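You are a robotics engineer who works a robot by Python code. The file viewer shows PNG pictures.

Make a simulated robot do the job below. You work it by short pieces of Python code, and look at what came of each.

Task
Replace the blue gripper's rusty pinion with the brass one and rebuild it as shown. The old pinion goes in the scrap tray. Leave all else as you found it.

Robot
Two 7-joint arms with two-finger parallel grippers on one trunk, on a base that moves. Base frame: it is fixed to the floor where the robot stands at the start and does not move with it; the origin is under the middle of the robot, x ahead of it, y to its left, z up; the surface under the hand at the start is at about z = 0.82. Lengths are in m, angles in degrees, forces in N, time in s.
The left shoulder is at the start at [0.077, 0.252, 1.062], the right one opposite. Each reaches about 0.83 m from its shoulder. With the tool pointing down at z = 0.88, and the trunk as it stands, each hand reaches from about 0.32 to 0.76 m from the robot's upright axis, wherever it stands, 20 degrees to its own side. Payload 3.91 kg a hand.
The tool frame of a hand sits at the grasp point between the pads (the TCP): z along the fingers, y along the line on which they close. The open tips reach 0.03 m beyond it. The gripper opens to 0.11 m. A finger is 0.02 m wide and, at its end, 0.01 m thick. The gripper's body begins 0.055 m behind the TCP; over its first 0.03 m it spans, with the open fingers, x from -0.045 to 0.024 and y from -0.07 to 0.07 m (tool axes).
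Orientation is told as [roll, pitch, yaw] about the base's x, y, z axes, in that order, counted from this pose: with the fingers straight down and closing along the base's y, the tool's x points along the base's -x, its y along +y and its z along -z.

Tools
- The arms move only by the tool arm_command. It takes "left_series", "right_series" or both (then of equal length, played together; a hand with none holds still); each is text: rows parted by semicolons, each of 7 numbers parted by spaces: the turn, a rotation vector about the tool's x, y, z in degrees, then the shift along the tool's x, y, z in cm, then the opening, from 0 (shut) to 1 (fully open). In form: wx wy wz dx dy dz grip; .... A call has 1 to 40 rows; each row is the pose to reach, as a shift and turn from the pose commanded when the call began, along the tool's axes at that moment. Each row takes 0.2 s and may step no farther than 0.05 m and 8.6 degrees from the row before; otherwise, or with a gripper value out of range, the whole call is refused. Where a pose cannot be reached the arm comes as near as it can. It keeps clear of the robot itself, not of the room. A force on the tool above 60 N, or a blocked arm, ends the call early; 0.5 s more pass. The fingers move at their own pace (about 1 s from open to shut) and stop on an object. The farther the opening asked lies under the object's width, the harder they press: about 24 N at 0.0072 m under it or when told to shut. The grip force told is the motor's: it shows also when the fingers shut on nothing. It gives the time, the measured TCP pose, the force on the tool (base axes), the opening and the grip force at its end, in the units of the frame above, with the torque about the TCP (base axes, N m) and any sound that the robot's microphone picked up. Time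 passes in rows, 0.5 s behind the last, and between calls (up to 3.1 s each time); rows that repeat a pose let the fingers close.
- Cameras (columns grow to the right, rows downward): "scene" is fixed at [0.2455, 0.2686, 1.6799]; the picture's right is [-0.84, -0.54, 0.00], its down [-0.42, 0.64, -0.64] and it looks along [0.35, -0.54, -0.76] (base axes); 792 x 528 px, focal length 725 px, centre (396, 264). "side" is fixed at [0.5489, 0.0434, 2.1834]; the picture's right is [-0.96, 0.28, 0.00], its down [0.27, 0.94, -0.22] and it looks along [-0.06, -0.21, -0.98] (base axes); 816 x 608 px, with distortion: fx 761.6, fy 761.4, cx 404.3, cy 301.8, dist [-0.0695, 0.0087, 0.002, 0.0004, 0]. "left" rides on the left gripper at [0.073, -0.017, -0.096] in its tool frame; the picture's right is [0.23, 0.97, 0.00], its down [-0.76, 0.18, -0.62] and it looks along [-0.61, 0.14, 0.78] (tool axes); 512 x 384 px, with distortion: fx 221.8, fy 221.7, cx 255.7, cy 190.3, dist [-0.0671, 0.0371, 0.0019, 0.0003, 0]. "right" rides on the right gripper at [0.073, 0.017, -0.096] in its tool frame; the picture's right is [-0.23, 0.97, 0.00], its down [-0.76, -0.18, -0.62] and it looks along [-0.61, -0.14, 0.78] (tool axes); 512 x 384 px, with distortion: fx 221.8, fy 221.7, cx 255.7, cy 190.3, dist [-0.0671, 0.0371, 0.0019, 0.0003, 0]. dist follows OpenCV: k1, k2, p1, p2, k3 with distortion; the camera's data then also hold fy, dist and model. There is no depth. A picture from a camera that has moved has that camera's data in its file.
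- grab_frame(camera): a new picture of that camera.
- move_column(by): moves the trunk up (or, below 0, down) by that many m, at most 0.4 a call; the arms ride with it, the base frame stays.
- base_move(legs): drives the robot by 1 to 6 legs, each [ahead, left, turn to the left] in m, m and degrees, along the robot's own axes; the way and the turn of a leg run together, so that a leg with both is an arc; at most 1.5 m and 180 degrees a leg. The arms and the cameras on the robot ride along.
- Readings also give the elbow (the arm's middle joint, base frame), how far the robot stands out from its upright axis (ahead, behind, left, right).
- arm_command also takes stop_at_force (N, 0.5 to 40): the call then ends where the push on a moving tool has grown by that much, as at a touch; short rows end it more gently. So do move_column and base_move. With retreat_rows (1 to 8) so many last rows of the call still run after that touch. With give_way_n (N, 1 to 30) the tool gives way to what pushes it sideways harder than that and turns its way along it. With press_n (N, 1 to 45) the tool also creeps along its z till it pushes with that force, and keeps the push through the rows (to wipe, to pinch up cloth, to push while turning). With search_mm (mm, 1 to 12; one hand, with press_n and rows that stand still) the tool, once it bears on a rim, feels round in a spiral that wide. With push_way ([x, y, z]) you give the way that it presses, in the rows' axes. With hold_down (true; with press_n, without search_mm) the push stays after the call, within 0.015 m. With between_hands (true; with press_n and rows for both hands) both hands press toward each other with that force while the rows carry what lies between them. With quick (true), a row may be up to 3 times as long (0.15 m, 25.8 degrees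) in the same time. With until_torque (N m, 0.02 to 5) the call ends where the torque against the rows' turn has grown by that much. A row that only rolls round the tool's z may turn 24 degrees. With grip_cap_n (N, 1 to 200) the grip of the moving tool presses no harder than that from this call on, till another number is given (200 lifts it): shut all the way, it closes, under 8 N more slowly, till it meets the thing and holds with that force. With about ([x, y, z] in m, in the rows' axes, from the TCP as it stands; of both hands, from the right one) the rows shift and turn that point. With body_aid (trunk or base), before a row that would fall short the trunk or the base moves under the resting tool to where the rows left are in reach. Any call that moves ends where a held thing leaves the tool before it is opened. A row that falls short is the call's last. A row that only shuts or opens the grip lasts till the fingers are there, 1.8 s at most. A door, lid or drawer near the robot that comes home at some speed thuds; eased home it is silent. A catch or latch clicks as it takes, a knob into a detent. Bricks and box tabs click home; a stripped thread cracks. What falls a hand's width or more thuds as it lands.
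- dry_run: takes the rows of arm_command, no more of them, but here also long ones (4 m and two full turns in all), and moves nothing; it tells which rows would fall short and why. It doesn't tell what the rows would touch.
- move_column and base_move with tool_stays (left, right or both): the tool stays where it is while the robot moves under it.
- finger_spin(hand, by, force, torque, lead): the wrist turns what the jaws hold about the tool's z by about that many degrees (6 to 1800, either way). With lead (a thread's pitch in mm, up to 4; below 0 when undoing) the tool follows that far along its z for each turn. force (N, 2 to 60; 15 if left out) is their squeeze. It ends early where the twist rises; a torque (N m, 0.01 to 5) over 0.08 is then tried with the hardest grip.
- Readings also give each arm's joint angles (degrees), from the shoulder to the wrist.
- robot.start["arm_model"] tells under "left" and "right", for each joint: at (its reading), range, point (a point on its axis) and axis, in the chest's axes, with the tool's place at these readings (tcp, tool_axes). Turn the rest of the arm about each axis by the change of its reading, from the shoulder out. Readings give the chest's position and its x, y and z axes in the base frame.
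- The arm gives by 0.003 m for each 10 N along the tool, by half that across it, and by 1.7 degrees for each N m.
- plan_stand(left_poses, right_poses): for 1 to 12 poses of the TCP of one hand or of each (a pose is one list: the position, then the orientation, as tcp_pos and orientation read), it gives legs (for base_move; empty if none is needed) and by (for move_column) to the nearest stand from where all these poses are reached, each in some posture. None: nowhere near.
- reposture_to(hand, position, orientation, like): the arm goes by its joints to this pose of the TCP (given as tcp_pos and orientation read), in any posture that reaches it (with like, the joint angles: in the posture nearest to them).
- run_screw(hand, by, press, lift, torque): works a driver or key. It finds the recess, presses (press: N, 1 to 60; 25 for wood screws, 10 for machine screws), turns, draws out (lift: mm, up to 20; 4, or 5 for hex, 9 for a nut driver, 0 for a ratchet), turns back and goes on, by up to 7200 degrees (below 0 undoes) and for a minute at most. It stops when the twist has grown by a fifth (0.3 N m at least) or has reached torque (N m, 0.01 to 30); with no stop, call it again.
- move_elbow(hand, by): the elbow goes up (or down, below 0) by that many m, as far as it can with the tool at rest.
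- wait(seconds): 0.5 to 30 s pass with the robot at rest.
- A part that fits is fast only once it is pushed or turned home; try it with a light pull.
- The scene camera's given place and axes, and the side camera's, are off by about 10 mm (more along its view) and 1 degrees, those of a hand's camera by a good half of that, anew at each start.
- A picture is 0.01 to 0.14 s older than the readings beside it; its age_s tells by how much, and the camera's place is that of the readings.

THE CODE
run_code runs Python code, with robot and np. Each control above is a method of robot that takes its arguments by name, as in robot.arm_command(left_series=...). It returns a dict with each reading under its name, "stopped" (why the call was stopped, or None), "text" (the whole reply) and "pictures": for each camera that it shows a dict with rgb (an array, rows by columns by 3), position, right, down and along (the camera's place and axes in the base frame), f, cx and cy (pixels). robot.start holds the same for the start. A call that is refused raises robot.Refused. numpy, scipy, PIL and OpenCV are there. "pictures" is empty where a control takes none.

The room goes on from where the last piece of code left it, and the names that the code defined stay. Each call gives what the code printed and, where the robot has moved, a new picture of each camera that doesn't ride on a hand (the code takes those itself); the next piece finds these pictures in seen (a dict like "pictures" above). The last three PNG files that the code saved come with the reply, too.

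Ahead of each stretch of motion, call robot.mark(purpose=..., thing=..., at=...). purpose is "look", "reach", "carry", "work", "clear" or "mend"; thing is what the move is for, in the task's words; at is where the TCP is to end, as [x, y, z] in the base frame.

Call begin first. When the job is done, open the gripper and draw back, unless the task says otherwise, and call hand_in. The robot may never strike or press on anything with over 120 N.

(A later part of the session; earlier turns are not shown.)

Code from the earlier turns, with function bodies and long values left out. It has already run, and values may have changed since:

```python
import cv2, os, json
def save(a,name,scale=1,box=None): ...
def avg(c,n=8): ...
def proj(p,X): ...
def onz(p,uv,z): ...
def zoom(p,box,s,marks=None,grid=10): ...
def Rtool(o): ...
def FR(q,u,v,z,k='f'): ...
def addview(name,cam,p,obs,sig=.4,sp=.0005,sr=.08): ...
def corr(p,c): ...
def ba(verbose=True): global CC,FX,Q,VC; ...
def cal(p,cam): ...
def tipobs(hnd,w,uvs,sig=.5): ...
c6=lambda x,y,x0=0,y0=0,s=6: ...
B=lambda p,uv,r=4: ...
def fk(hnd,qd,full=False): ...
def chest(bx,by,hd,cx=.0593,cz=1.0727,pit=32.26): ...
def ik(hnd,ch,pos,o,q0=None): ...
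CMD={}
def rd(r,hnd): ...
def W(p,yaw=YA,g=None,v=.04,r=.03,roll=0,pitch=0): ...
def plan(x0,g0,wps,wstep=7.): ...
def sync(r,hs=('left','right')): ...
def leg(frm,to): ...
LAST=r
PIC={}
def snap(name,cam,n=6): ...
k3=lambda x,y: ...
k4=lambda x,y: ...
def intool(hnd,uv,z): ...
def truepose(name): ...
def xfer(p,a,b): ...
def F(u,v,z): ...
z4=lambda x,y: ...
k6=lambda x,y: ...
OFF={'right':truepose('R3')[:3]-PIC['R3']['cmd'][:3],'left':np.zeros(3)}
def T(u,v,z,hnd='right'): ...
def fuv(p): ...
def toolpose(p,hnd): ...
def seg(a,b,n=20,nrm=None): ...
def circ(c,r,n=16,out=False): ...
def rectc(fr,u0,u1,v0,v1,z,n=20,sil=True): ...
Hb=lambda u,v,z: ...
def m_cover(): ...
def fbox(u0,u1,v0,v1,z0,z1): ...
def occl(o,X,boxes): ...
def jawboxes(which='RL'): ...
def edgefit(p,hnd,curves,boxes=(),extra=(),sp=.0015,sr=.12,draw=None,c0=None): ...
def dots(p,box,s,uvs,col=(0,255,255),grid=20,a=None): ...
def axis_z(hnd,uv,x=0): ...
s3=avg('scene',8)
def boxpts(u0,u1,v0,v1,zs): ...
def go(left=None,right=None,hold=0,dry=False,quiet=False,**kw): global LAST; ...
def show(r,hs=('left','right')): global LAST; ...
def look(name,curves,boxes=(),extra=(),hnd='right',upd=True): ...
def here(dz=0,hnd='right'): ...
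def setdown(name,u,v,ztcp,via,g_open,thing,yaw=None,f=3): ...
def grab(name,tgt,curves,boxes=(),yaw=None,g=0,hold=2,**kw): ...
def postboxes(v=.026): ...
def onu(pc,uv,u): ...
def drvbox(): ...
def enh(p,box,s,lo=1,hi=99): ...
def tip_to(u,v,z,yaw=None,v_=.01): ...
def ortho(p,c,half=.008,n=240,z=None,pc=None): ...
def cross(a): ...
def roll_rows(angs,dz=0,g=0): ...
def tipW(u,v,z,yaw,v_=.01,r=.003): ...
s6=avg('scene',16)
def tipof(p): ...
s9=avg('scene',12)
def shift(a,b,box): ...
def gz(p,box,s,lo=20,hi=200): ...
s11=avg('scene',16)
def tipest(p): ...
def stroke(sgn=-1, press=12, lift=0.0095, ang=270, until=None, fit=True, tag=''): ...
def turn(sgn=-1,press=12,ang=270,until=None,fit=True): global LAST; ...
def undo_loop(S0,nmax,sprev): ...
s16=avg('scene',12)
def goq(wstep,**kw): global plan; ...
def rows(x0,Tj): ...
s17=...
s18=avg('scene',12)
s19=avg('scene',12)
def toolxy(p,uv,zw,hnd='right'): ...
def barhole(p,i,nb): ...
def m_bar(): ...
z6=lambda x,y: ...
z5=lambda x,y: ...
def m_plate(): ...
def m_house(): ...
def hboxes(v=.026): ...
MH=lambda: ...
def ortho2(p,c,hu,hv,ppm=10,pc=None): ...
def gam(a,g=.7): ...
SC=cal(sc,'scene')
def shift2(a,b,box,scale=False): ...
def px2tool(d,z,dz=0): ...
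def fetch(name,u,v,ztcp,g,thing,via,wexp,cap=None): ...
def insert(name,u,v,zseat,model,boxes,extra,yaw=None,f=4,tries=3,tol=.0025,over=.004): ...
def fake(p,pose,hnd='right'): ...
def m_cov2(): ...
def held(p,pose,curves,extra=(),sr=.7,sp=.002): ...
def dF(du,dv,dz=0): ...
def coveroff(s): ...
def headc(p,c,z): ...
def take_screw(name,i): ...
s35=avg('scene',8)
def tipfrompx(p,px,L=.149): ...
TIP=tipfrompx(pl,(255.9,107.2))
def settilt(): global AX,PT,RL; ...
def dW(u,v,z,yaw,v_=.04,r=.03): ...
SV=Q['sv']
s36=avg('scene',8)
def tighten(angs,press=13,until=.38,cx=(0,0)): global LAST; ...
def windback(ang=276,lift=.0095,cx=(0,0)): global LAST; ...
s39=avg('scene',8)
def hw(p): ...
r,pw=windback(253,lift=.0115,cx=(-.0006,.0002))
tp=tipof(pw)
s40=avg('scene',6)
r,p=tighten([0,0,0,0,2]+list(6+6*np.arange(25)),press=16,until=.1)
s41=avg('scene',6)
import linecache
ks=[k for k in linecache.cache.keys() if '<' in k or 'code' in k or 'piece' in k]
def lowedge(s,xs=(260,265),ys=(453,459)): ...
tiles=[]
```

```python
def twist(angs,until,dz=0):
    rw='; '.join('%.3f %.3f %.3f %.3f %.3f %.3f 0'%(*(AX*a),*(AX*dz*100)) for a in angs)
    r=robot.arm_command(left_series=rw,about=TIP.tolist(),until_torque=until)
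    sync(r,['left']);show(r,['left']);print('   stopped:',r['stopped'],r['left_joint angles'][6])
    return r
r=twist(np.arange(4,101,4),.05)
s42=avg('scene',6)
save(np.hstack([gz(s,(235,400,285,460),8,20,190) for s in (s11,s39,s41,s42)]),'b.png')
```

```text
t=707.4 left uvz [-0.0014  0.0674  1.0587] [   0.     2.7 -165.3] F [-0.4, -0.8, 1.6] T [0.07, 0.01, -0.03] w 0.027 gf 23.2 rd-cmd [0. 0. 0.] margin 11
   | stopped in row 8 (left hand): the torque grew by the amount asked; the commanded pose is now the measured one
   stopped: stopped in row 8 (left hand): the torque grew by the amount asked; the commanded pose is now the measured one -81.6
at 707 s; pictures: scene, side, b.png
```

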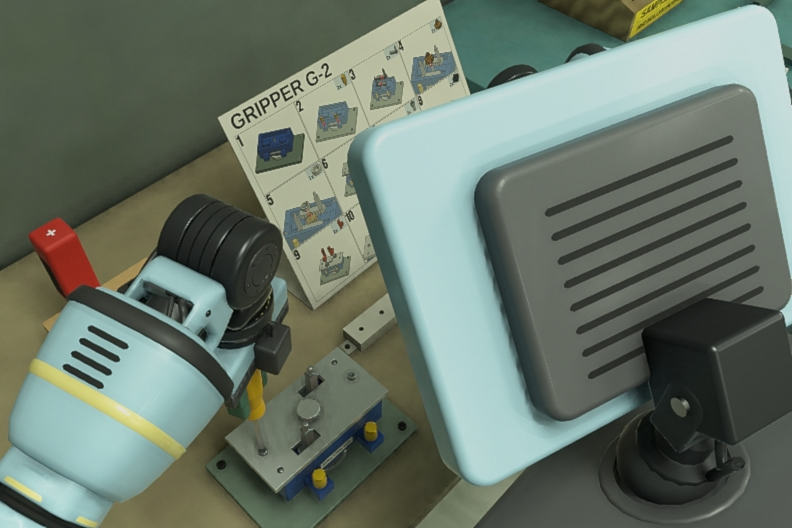

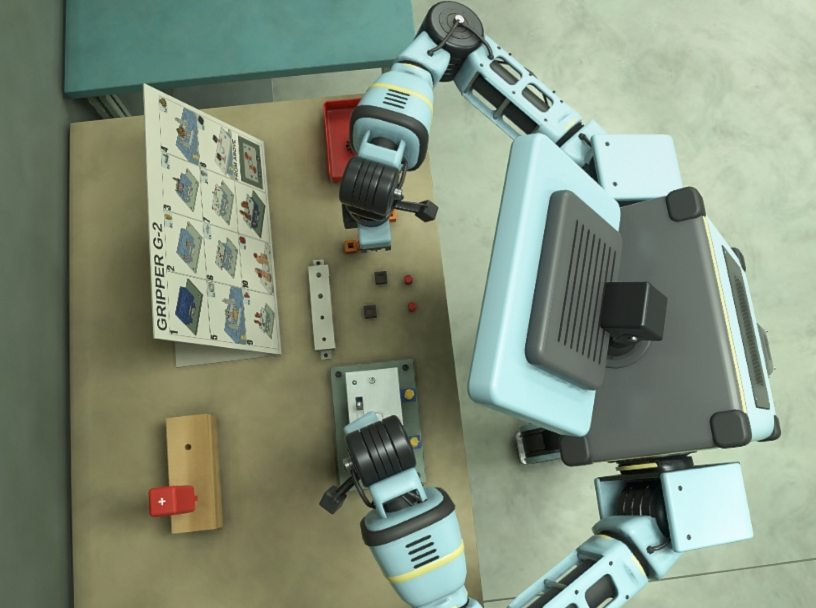

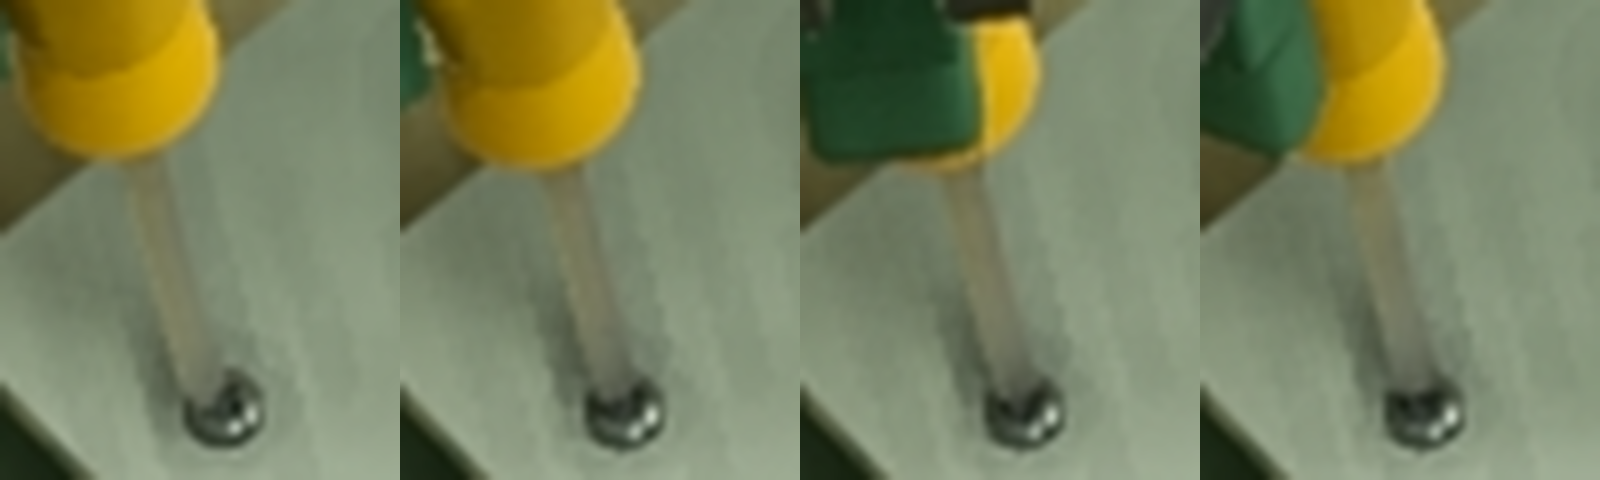

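```python
def pressin(press,n=6):
    r=robot.arm_command(left_series='; '.join(['0 0 0 0 0 0 0']*n),press_n=press,push_way=AX.tolist())
    sync(r,['left']);show(r,['left']);return r
def hbottom(s):
    im=s['rgbf'];yv=(im[...,0]-im[...,2])/(im.sum(2)+1)
    return yv
HS=[]
r=pressin(20);HS.append(avg('scene',4))
for i in range(4):
    r=twist([3,6],.3);HS.append(avg('scene',4))
    if r['stopped']: break
save(np.hstack([gz(s,(240,405,275,460),7,20,190) for s in [s41,s42]+HS]),'b.png')
```

```text
t=708.8 left uvz [-0.0019  0.0674  1.0575] [   0.1    3.  -165.3] F [-1.01, 0.8, 16.51] T [0.14, 0.11, 0.03] w 0.027 gf 22.5 rd-cmd [0. 0. 0.] margin 11
t=709.7 left uvz [0.0002 0.0679 1.0592] [   0.2    2.4 -171.3] F [-0.5, -0.1, 19.1] T [0.04, 0.13, -0.01] w 0.027 gf 23.3 rd-cmd [0. 0. 0.] margin 11
   stopped: None -87.7
t=710.6 left uvz [-0.0016  0.0665  1.0579] [  -0.1    2.9 -177.3] F [0.0, 1.7, 18.9] T [0.22, 0.04, 0.02] w 0.027 gf 22.8 rd-cmd [0. 0. 0.] margin 12
   stopped: None -93.7
t=711.3 left uvz [0.0007 0.067  1.0586] [ -0.2   2.3 176.7] F [-0.4, 1.9, 20.0] T [0.2, 0.18, -0.02] w 0.027 gf 23.0 rd-cmd [0. 0. 0.] margin 12
   stopped: None -99.9
t=712.1 left uvz [-0.0022  0.0673  1.058 ] [  0.1   2.9 170.7] F [-1.0, 1.5, 17.0] T [0.09, 0.04, 0.15] w 0.027 gf 23.3 rd-cmd [0. 0. 0.] margin 12
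   stopped: None -105.5
at 712 s; pictures: scene, side, b.png
```

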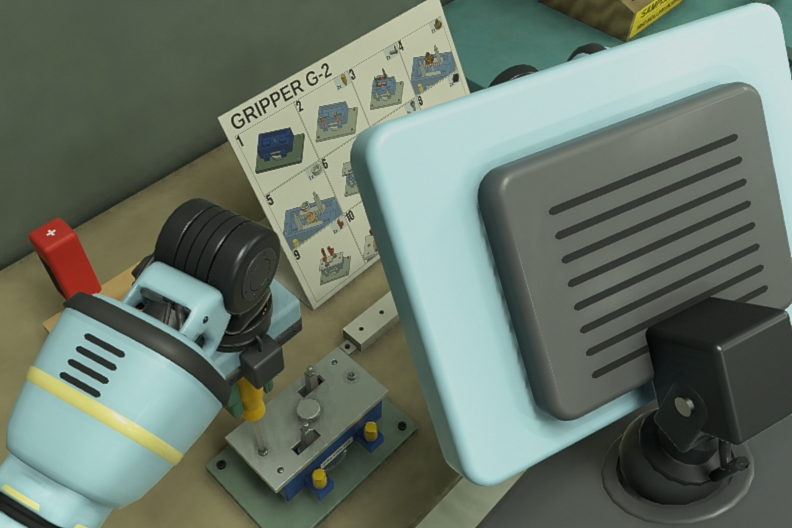

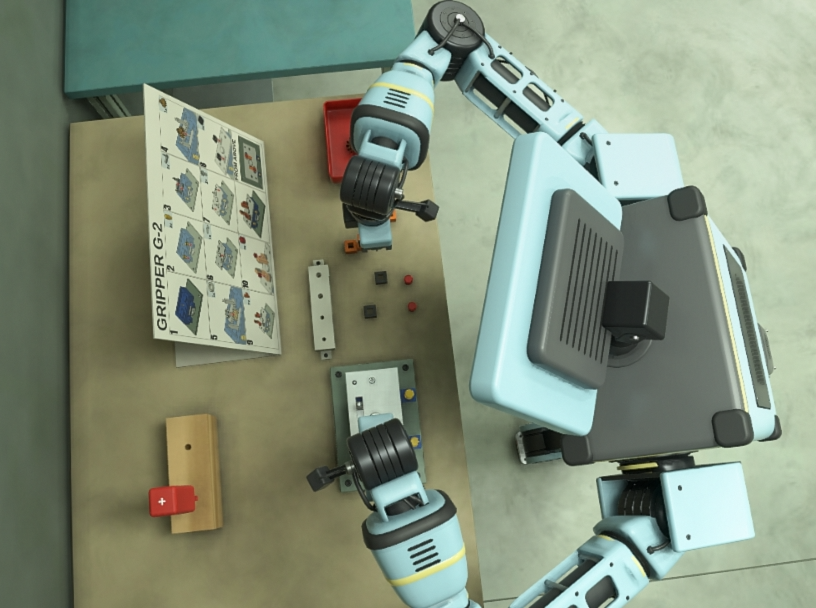

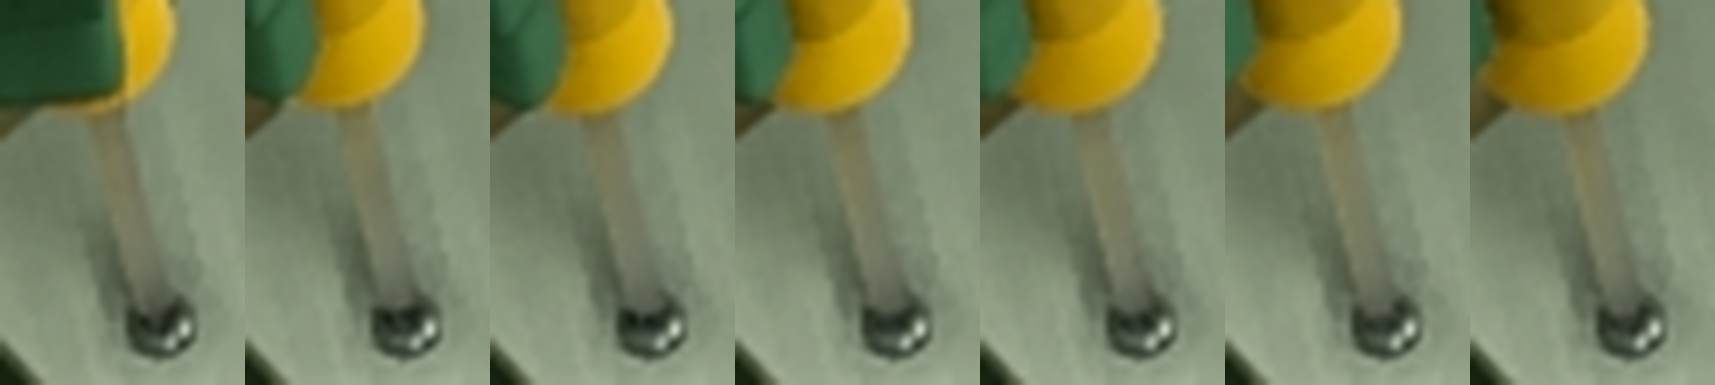

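```python
HS=[];tz=[.15]
for i in range(5):
    r=twist([2],.3);HS.append(avg('scene',4));tz.append(r['left_ft_torque'][2])
    if r['stopped'] or tz[-1]>=.29 or tz[-1]<tz[-2]-.05: break
print(tz)
save(np.hstack([gz(s,(240,405,275,460),7,20,190) for s in [s41]+HS]),'b.png')
print([np.round(lowedge(s)[1:4],2) for s in HS])
```

```text
t=712.8 left uvz [-0.0022  0.0669  1.058 ] [ -0.1   3.  168.7] F [0.2, 0.6, 19.1] T [0.09, 0.01, 0.03] w 0.027 gf 23.1 rd-cmd [0. 0. 0.] margin 11
   stopped: None -107.3
[0.15, 0.03]
[array([0.67, 0.54, 0.84], dtype=float32)]
at 713 s; pictures: scene, side, b.png
```

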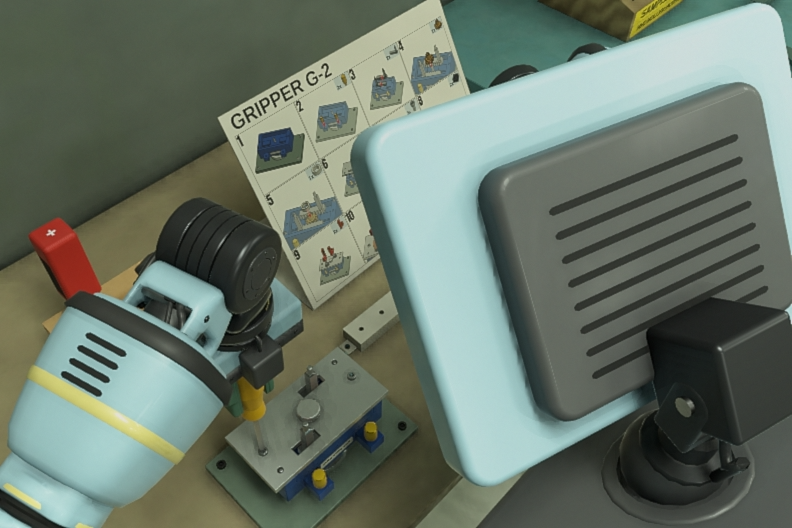

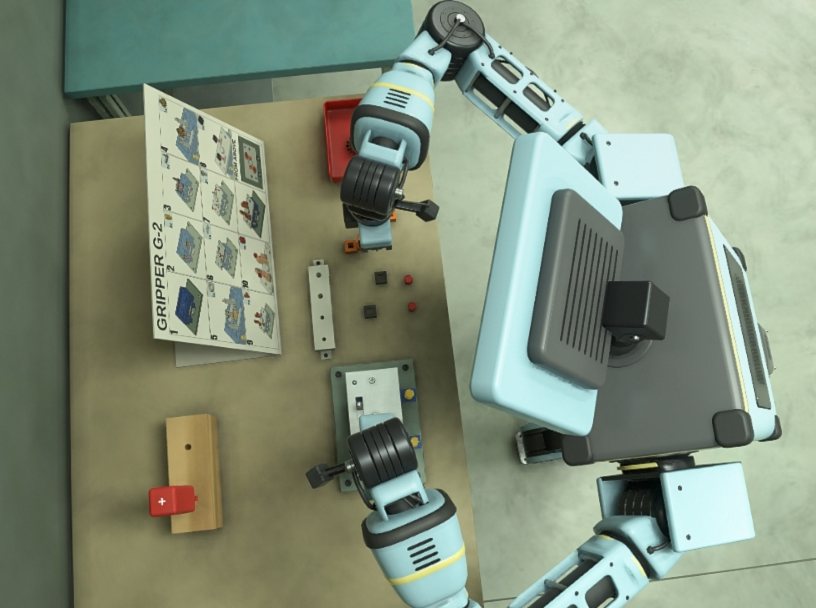

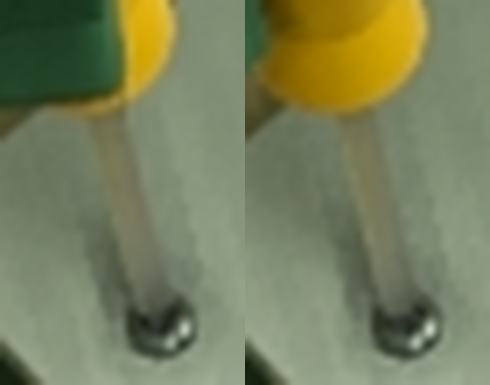

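```python
CMD['left']=np.r_[F(-.0012,.0672,1.058-.009),0,2.75,-191.3]
OFF['left']=np.array([.0012,-.0005,-.0028])
Lp=[W(here(.017,'left'),-191.3,v=.009,r=.004,roll=0,pitch=2.6),dW(0,.03,.936,-120,v_=.03,r=.02),dW(0,-SV+.004,.934,25,v_=.03,r=.008),dW(0,-SV,.9195,35,v_=.007)]
goq(20,left=Lp,dry=True)
robot.mark(purpose='reach',thing='right cover screw (with the screwdriver)',at=Lp[-1]['x'][:3].tolist())
r=goq(20,left=Lp)
p=look('T2',m_cover()+m_bar()+m_plate(),postboxes(),drvbox(),hnd='left',upd=False)
print('tip',tipof(p),tipest(p),r['left_joint angles'])
s43=avg('scene',8)
tw=p['true'][:3]+Rtool(p['true'][3:])@TIP
hd=F(0,-SV,.9126)
save(np.hstack([zoom(p,(230,80,285,135),12,marks=proj(p['cal'],[tw,hd,np.r_[tw[:2],.9126]])),zoom(s43,(325,345,380,400),12,marks=proj(SC,[tw,hd]))]),'a.png')
save(np.hstack([gz(s,(254,442,271,459),17,20,190) for s in (s3,s6,s35,s36,s43)]),'b.png')
print(np.round(lowedge(s43),2))
```

```text
16 rows: every row is in reach
t=716.3 left uvz [-0.     -0.0671  1.0726] [ 0.3  2.4 35.1] F [0.8, 0.0, -1.2] T [-0.01, 0.0, -0.01] w 0.027 gf 23.1 rd-cmd [ 1.2 -0.1  1.2] margin 17
fit n=77 med 0.10 px sd [0.6 0.7 0.8]  uvz [ 0.0013 -0.0675  1.07  ] ang [ 0.3   2.51 35.04]  true-cmd [ 2.5 -0.6 -1.4]  rd-cmd [ 1.2 -0.1  1.2]
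tip [ 0.0005 -0.0675  0.9209] (np.float64(127.3354926109314), np.float64(254.3622361421585), np.float64(255.58148588422966)) [153.1, 10.8, -97.7, 84.9, 123.0, -90.7, 117.5]
[0.83 0.68 0.55 0.87 0.96 0.97 1.  ]
at 716 s; pictures: scene, side, a.png, b.png
```

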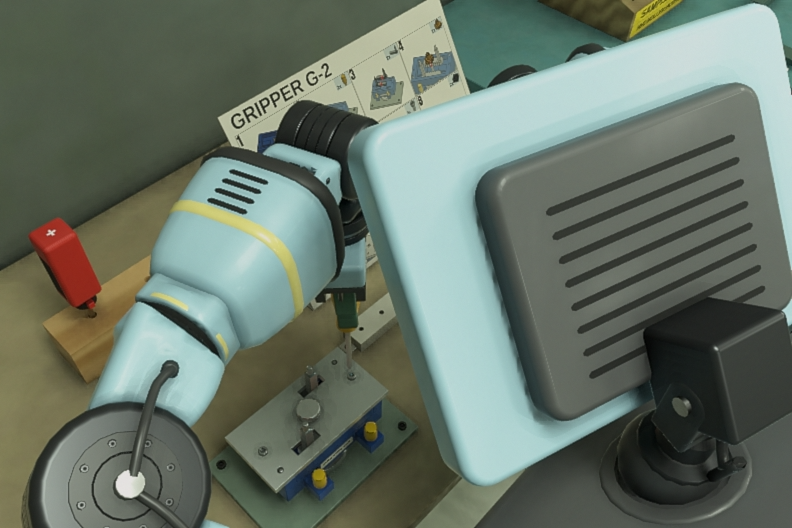

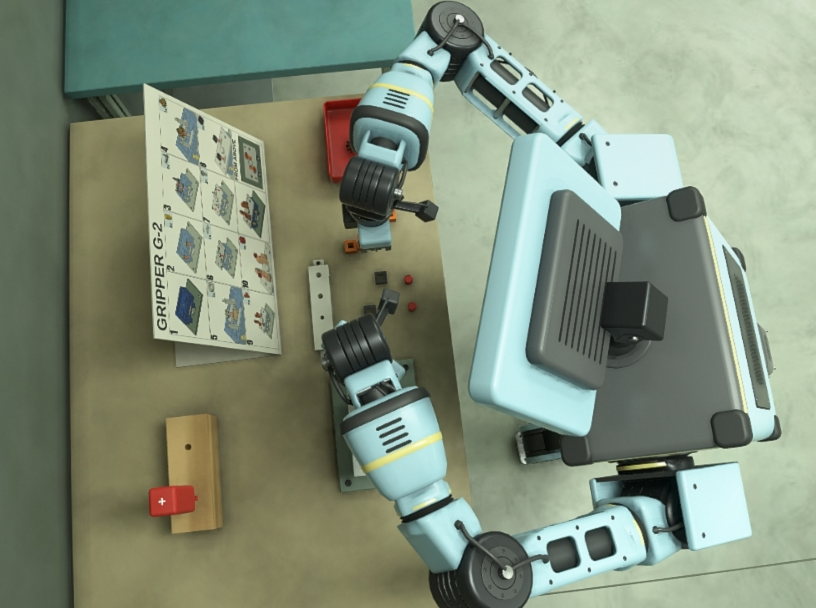

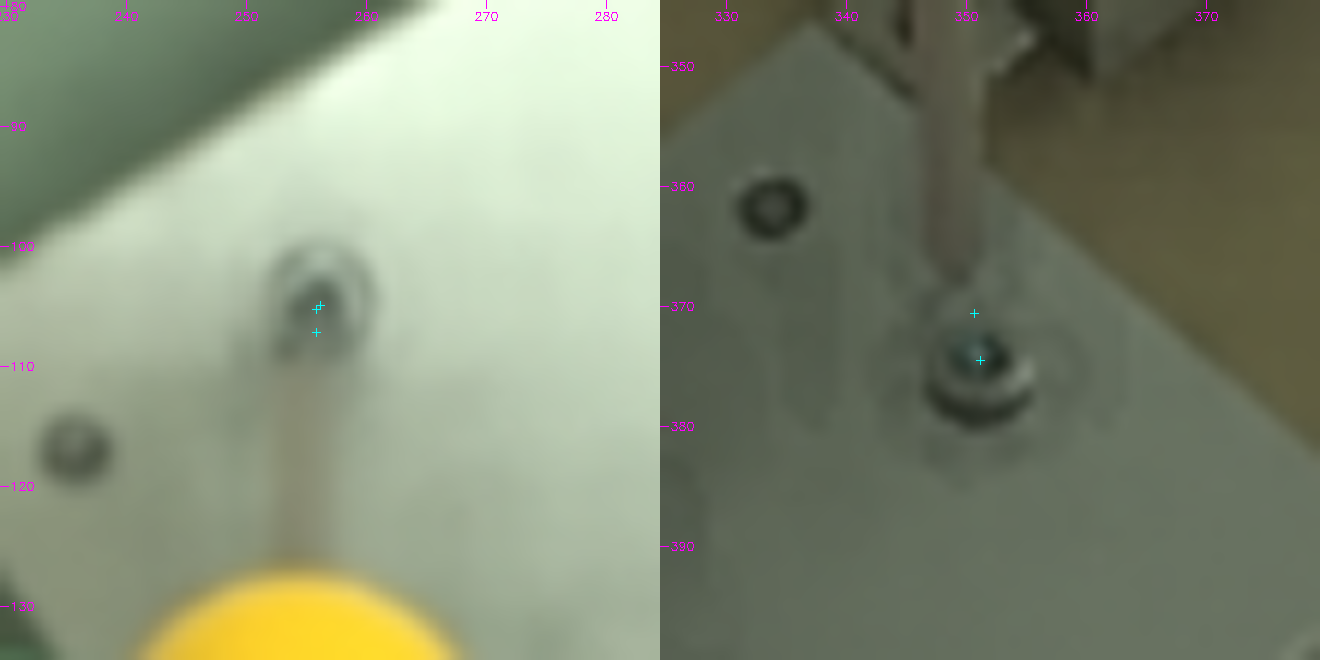

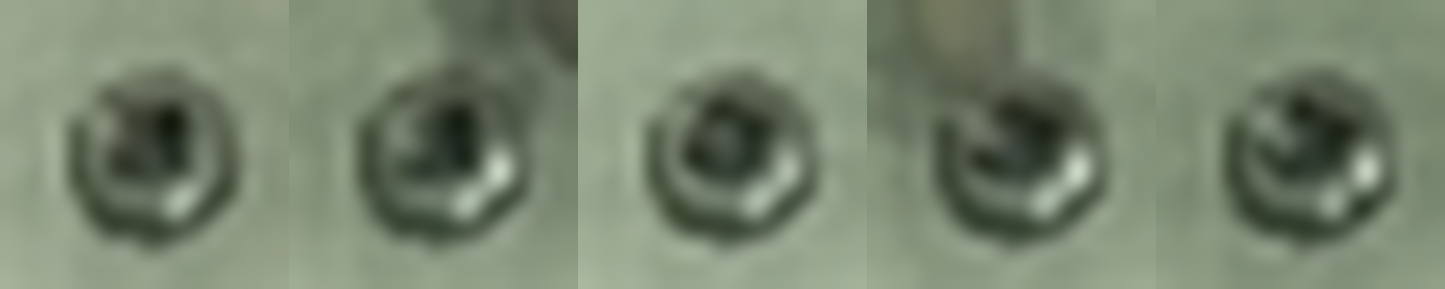

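```python
p=snap('T2b','left',16);p['cal']=PIC['T2']['cal'];p['true']=PIC['T2']['true']
s43=avg('scene',16)
save(np.hstack([enh(p,(243,94,268,124),24,1,80),enh(s43,(338,356,363,386),24)]),'a.png')
im=p['rgbf']
for y in range(110,126,2):
    row=(im[y,246:264,0]-im[y,246:264,1]);row=row-np.median(np.r_[row[:3],row[-3:]]);w=np.clip(row-.3*row.max(),0,None)
    print(y,round(246+(w*np.arange(18)).sum()/w.sum(),2),end='; ')
print()
tp=p['true'];Rt=Rtool(tp[3:])
for z in np.arange(.919,.9275,.0015):
    X=onz(SC,np.array([349.4+.3,368.9+.3]),z);print(round(z,4),fuv(X),np.round(proj(p['cal'],X),1),Rt.T@(X-tp[:3]))
```

```text
110 254.69; 112 254.55; 114 254.54; 116 254.6; 118 254.61; 120 254.53; 122 254.47; 124 254.43; 
0.919 [ 0.0036 -0.0688  0.919 ] [252.9 107.2] [-0.0073 -0.0034  0.1508]
0.9205 [ 0.0029 -0.0682  0.9205] [253.7 107.7] [-0.0072 -0.0025  0.1493]
0.922 [ 0.0022 -0.0676  0.922 ] [254.5 108.2] [-0.0071 -0.0015  0.1478]
0.9235 [ 0.0015 -0.0669  0.9235] [255.4 108.7] [-0.0069 -0.0005  0.1463]
0.925 [ 0.0008 -0.0663  0.925 ] [256.2 109.2] [-0.0068  0.0004  0.1448]
0.9265 [ 0.     -0.0657  0.9265] [257.  109.8] [-0.0067  0.0014  0.1433]
at 716 s; pictures: a.png
```

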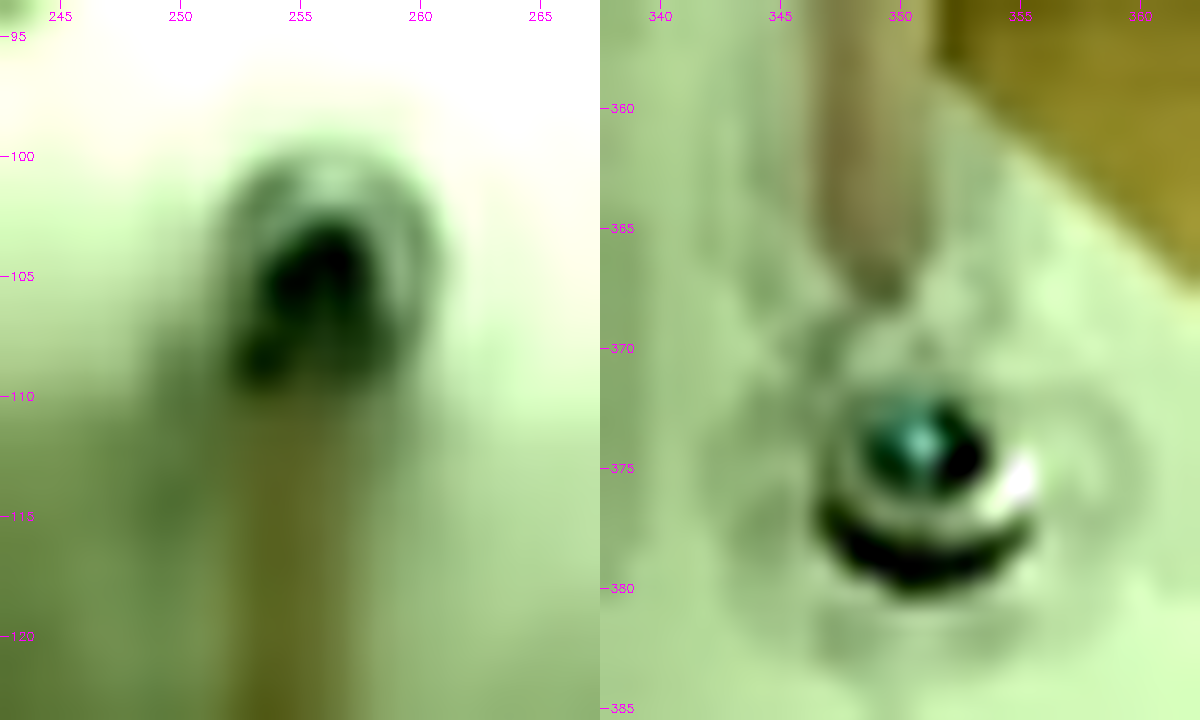

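```python
OFF['left']=PIC['T2']['true'][:3]-PIC['T2']['cmd'][:3]
dR=PIC['T2']['true'][3:]-PIC['T2']['cmd'][3:];print(OFF['left'],dR)
TIP=np.array([-.007,-.0012,.1475]);settilt()
RL-=dR[0];PT-=dR[1]
def dW(u,v,z,yaw,v_=.04,r=.03): 
    return W(F(u,v,z)-Rtool([RL+dR[0],PT+dR[1],yaw])@TIP-OFF['left'],yaw,v=v_,r=r,roll=RL,pitch=PT)
robot.mark(purpose='work',thing='right cover screw',at=F(0,-SV,.9087+.1475).tolist())
r=go(left=[dW(-.0004,-SV,.9155,35,v_=.004,r=.002),dW(-.0002,-SV,.9115,35,v_=.003)],quiet=True)
HS=[avg('scene',6)]
r=pressin(14,5);HS.append(avg('scene',6))
r=twist(np.arange(2.5,101,2.5),.1);HS.append(avg('scene',6))
save(np.hstack([gz(s,(333,320,368,385),10,20,170) for s in [s43]+HS]),'b.png')
```

```text
[ 0.0025 -0.0006 -0.0014] [0.2241 0.2227 0.0444]
tilt 0.4656008703220196 2.716993354722548 [ 0. -0. -1.]
t=718.8 left uvz [-0.004  -0.0678  1.0576] [ 0.   2.2 35.1] F [0.55, -0.09, 11.06] T [0.03, -0.11, 0.02] w 0.027 gf 23.4 rd-cmd [0. 0. 0.] margin 18
t=728.0 left uvz [-0.0018 -0.067   1.0594] [  0.6   2.3 -64.9] F [-0.7, 1.4, 12.5] T [0.02, 0.06, -0.05] w 0.027 gf 22.6 rd-cmd [0. 0. 0.] margin 14
   stopped: None 23.7
at 728 s; pictures: scene, side, b.png
```

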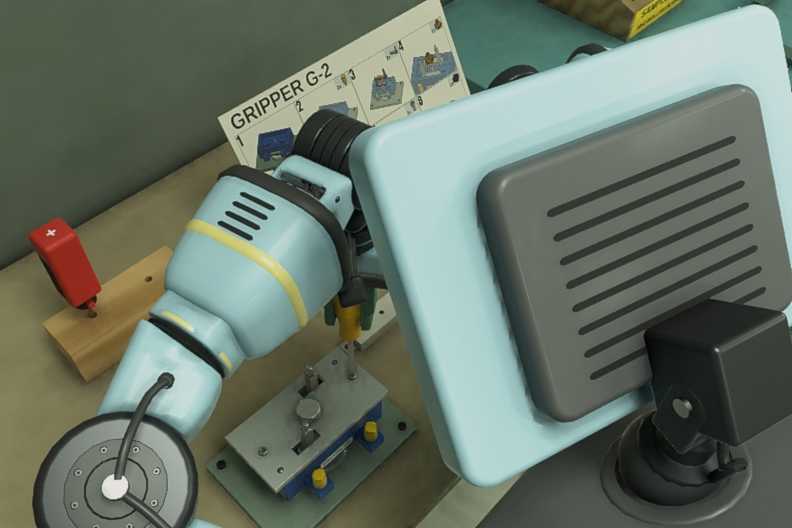

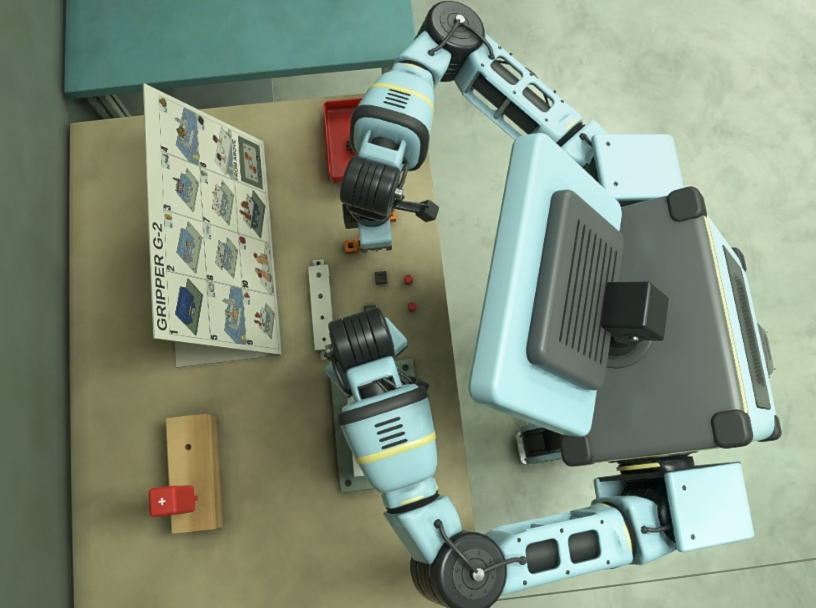

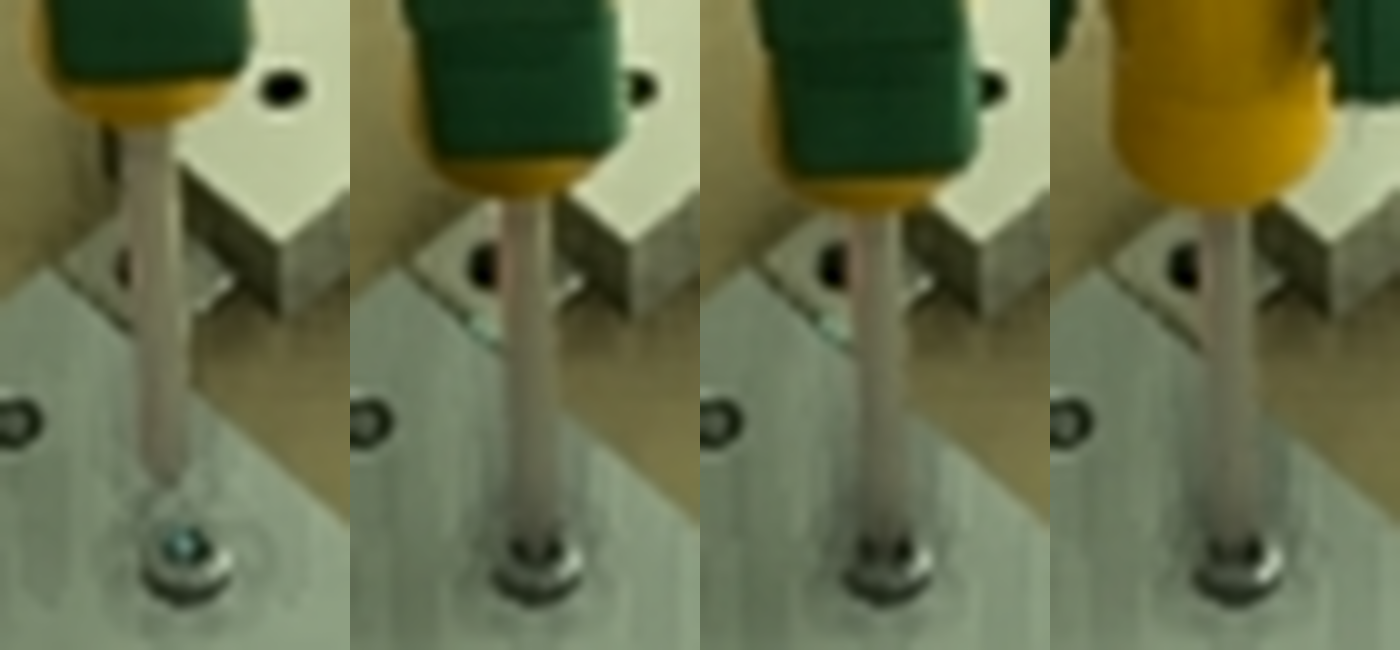

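```python
def lowR(s,xs=(349,354),ys=(376,384)):
    g=s['rgbf'].mean(2);return np.array([g[ys[0]:ys[1],x]/g[382:385,x].mean() for x in range(*xs)]).mean(0)
s44=avg('scene',12)
for k in ['s6','s7','s8','s9','s10','s11','s13','s14','s15','s16','s17','s18','s19','s20','s21','s34','s36','s37','s39','s41','s42','s43','s44']:
    s=globals()[k]
    print(k,np.round(lowR(s),2))
print('HS',[np.round(lowR(s),2) for s in HS])
tiles=[]
for k in ['s11','s16','s17','s18','s19','s36','s43','s44']:
    a=gz(globals()[k],(342,366,360,384),17,20,170).copy();cv2.putText(a,k,(5,20),0,.7,(255,255,0),2);tiles.append(a)
save(np.vstack([np.hstack(tiles[:4]),np.hstack(tiles[4:])]),'a.png')
save(np.hstack([gz(s,(333,320,368,385),10,20,170) for s in [s17,s18,s19,s44]]),'b.png')
```

```text
s6 [0.71 0.91 0.69 0.48 0.73 0.98 0.97 0.99]
s7 [0.72 0.91 0.69 0.48 0.73 0.98 0.97 0.99]
s8 [0.7  0.91 0.67 0.47 0.73 0.98 0.97 0.99]
s9 [0.72 0.91 0.67 0.47 0.74 0.98 0.97 0.99]
s10 [0.71 0.9  0.66 0.47 0.74 0.99 0.97 0.99]
s11 [0.71 0.9  0.68 0.48 0.74 0.99 0.97 0.99]
s13 [0.71 0.9  0.67 0.47 0.74 0.99 0.97 0.99]
s14 [0.71 0.9  0.69 0.48 0.74 0.99 0.97 0.99]
s15 [0.71 0.9  0.69 0.48 0.74 0.99 0.97 0.99]
s16 [0.71 0.9  0.67 0.47 0.74 0.99 0.97 0.99]
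s17 [0.68 0.85 0.66 0.48 0.72 0.96 0.97 1.  ]
s18 [0.6  0.56 0.44 0.48 0.85 0.94 0.95 1.  ]
s19 [0.69 0.65 0.51 0.55 0.85 0.93 0.94 1.  ]
s20 [0.67 0.52 0.51 0.52 0.8  0.85 0.92 1.02]
s21 [0.74 0.54 0.43 0.47 0.83 0.88 0.93 1.  ]
s34 [1.09 1.27 0.81 0.71 0.84 0.87 0.9  0.96]
s36 [0.72 0.87 0.65 0.47 0.73 0.98 0.97 0.99]
s37 [0.72 0.87 0.66 0.46 0.73 0.97 0.97 0.99]
s39 [0.71 0.87 0.66 0.47 0.73 0.97 0.97 0.99]
s41 [0.72 0.88 0.67 0.47 0.73 0.97 0.97 0.99]
s42 [0.71 0.88 0.68 0.48 0.73 0.97 0.97 0.99]
s43 [0.73 0.86 0.67 0.48 0.73 0.96 0.97 0.99]
s44 [0.59 0.74 0.6  0.47 0.71 0.98 0.98 1.  ]
HS [array([0.61, 0.74, 0.64, 0.49, 0.73, 0.97, 0.98, 1.  ], dtype=float32), array([0.6 , 0.72, 0.63, 0.49, 0.73, 0.96, 0.97, 1.  ], dtype=float32), array([0.59, 0.74, 0.6 , 0.47, 0.71, 0.97, 0.98, 1.  ], dtype=float32)]
at 728 s; pictures: a.png, b.png
```

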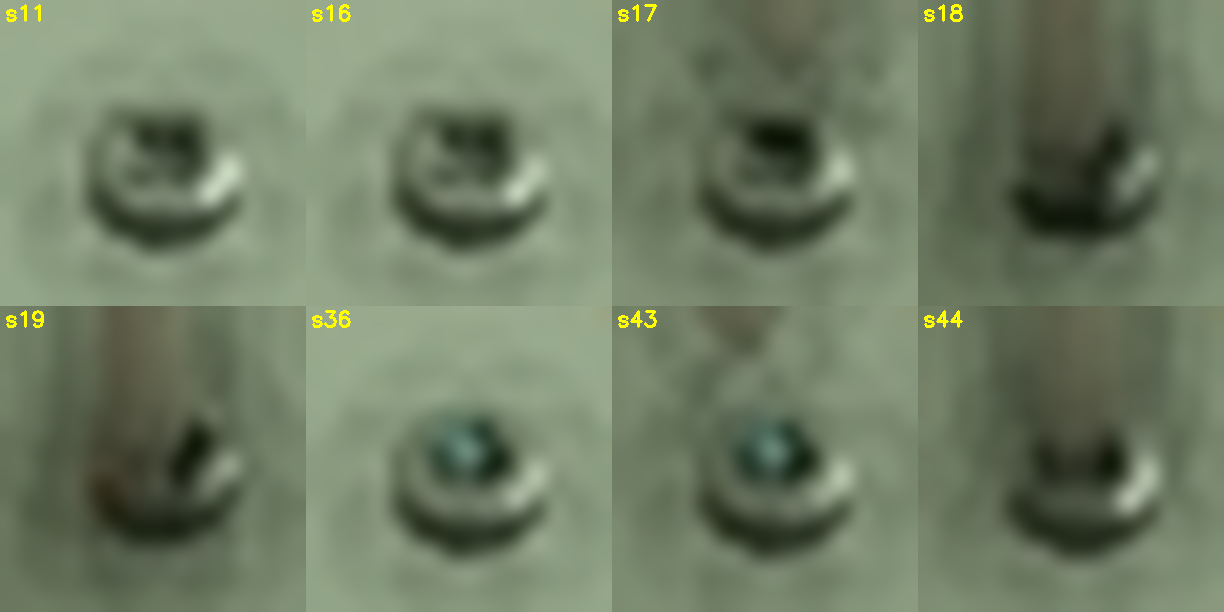

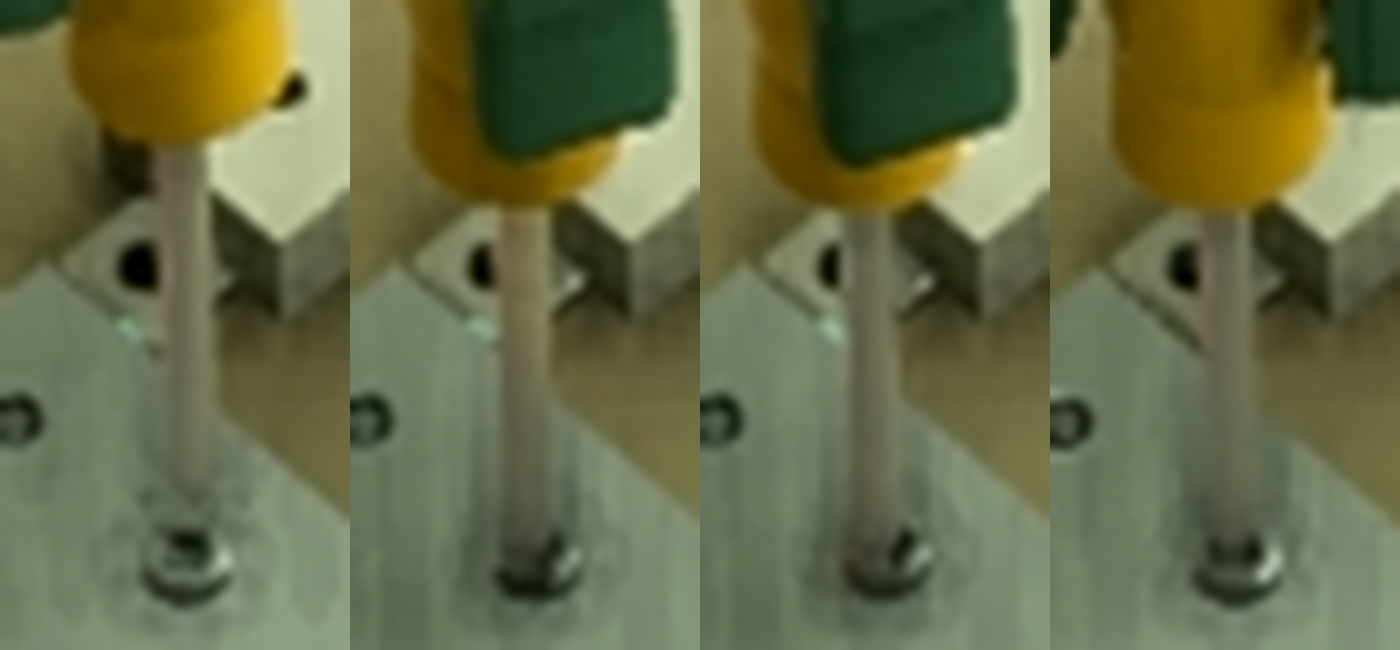

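```python
r=pressin(20,4);HS=[avg('scene',6)]
r=twist(np.arange(2.5,36,2.5),.1);HS.append(avg('scene',6))
if not r['stopped']:
    up=-AX*100
    r=robot.arm_command(left_series='; '.join('0 0 0 %.3f %.3f %.3f 0'%tuple(up*d) for d in(.007,.015,.02)));sync(r,['left']);show(r,['left'])
s45=avg('scene',16)
p=look('T3',m_cover()+m_bar()+m_plate(),postboxes(),drvbox(),hnd='left',upd=False);print('tip',tipof(p),tipest(p))
save(np.hstack([gz(s,(342,366,360,384),17,20,170) for s in [s16,s36,s43,s45]]),'a.png')
save(np.hstack([gz(s,(333,320,368,385),10,20,170) for s in [s44]+HS+[s45]]),'b.png')
print(np.round(lowR(s45),2))
```

```text
t=729.2 left uvz [-0.0021 -0.0671  1.0594] [  0.7   2.3 -64.9] F [-0.5, 0.15, 18.14] T [0.09, 0.06, -0.02] w 0.027 gf 23.3 rd-cmd [0. 0. 0.] margin 14
t=732.7 left uvz [-0.0031 -0.0681  1.0572] [  0.7   2.8 -99.8] F [-1.3, -0.1, 17.9] T [0.11, 0.06, -0.02] w 0.027 gf 23.3 rd-cmd [0. 0. 0.] margin 12
   stopped: None -9.9
t=733.7 left uvz [-0.0024 -0.0677  1.0701] [  0.4   3.  -99.9] F [-0.1, -0.4, -0.8] T [-0.01, 0.01, 0.0] w 0.027 gf 23.3 rd-cmd [0. 0. 0.] margin 13
fit n=89 med 0.22 px sd [0.8 0.7 0.7]  uvz [ 0.0006 -0.0686  1.066 ] ang [  0.4    2.99 -99.69]  true-cmd [ 2.7 -1.5 -4.1]  rd-cmd [0. 0. 0.]
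tip [ 0.0004 -0.0679  0.9183] (np.float64(127.4813457429409), np.float64(254.79056967794895), np.float64(255.98293204338125))
[0.67 0.9  0.64 0.45 0.69 0.94 0.97 1.  ]
at 734 s; pictures: scene, side, a.png, b.png
```

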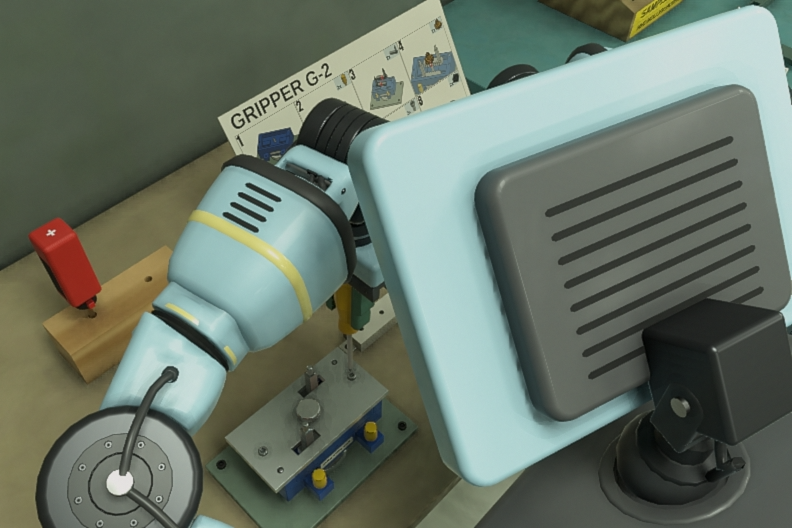

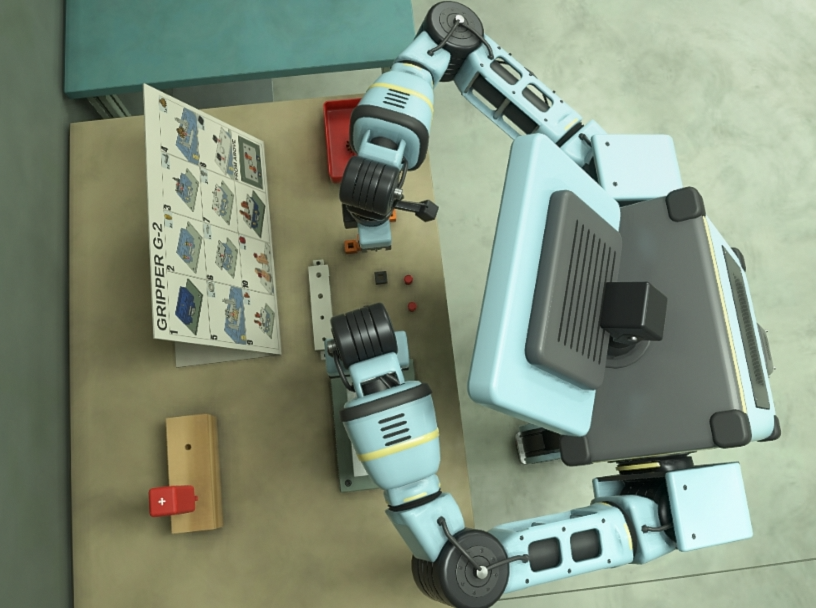

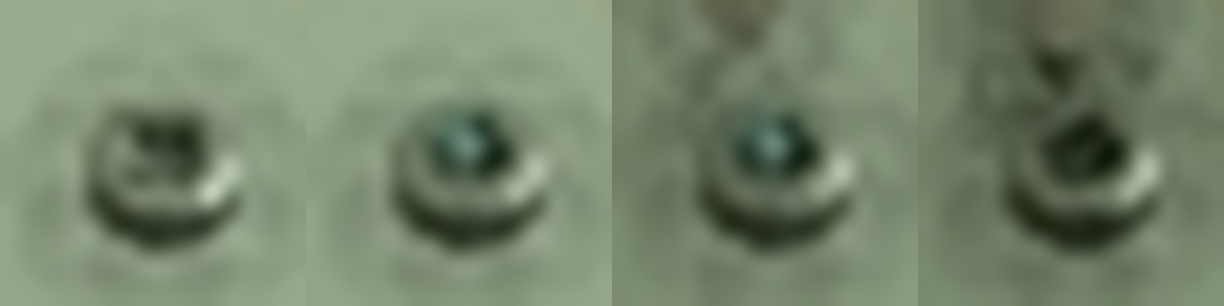

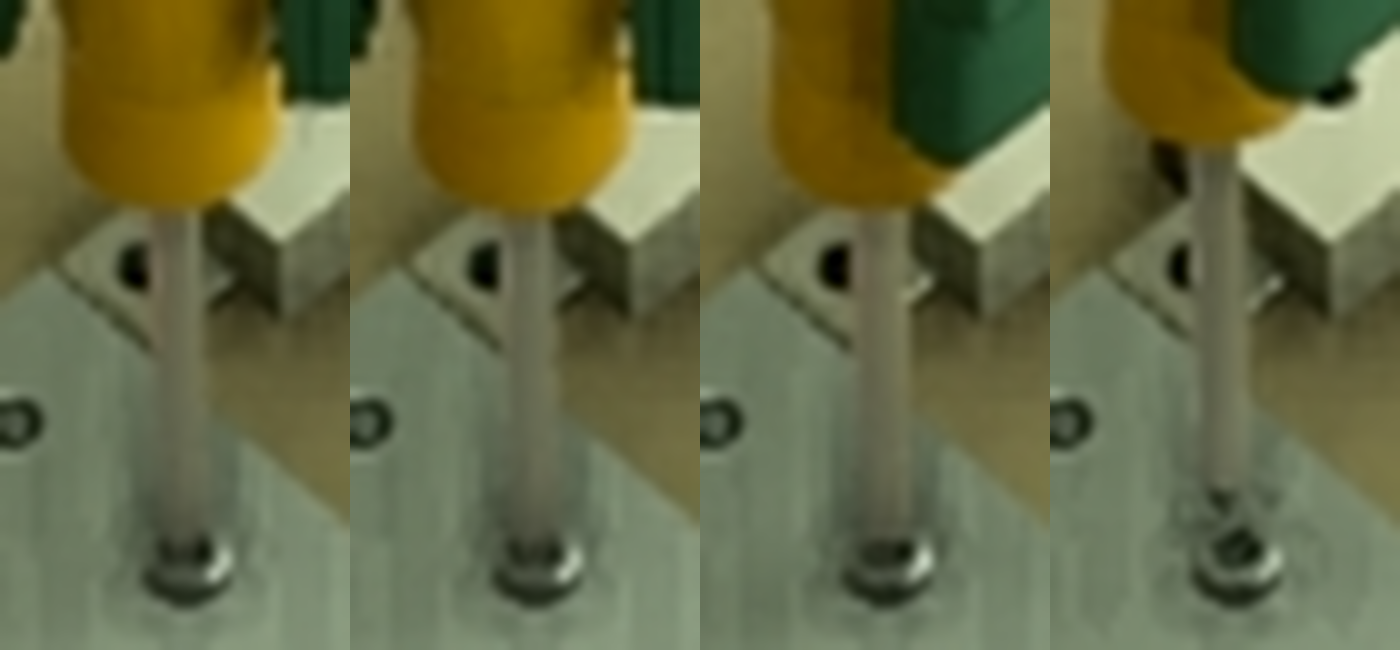

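```python
rw='; '.join('0 0 0 %.3f %.3f %.3f 0'%tuple(AX*100*d) for d in(.004,.008,.010,.010,.010,.010))
r=robot.arm_command(left_series=rw,press_n=20,push_way=AX.tolist());sync(r,['left']);show(r,['left'])
HS=[avg('scene',6)]
r=twist(np.arange(3.4,137,3.4),.1);HS.append(avg('scene',8))
save(np.hstack([gz(s,(333,320,368,385),10,20,170) for s in [s44,s45]+HS]),'b.png')
print([np.round(lowR(s),2) for s in HS])
```

```text
t=735.1 left uvz [-0.0036 -0.0674  1.0575] [  0.9   2.5 -99.8] F [-0.88, -0.8, 20.35] T [-0.03, 0.02, 0.0] w 0.027 gf 22.9 rd-cmd [0. 0. 0.] margin 14
t=745.4 left uvz [-0.0024 -0.0677  1.0573] [  0.    3.2 124. ] F [1.5, 1.3, 19.0] T [0.1, -0.08, 0.09] w 0.027 gf 22.7 rd-cmd [0. 0. 0.] margin 12
   stopped: None -143.9
[array([0.58, 0.73, 0.59, 0.45, 0.69, 0.95, 0.97, 1.  ], dtype=float32), array([0.58, 0.71, 0.57, 0.45, 0.72, 0.97, 0.98, 0.99], dtype=float32)]
at 745 s; pictures: scene, side, b.png
```

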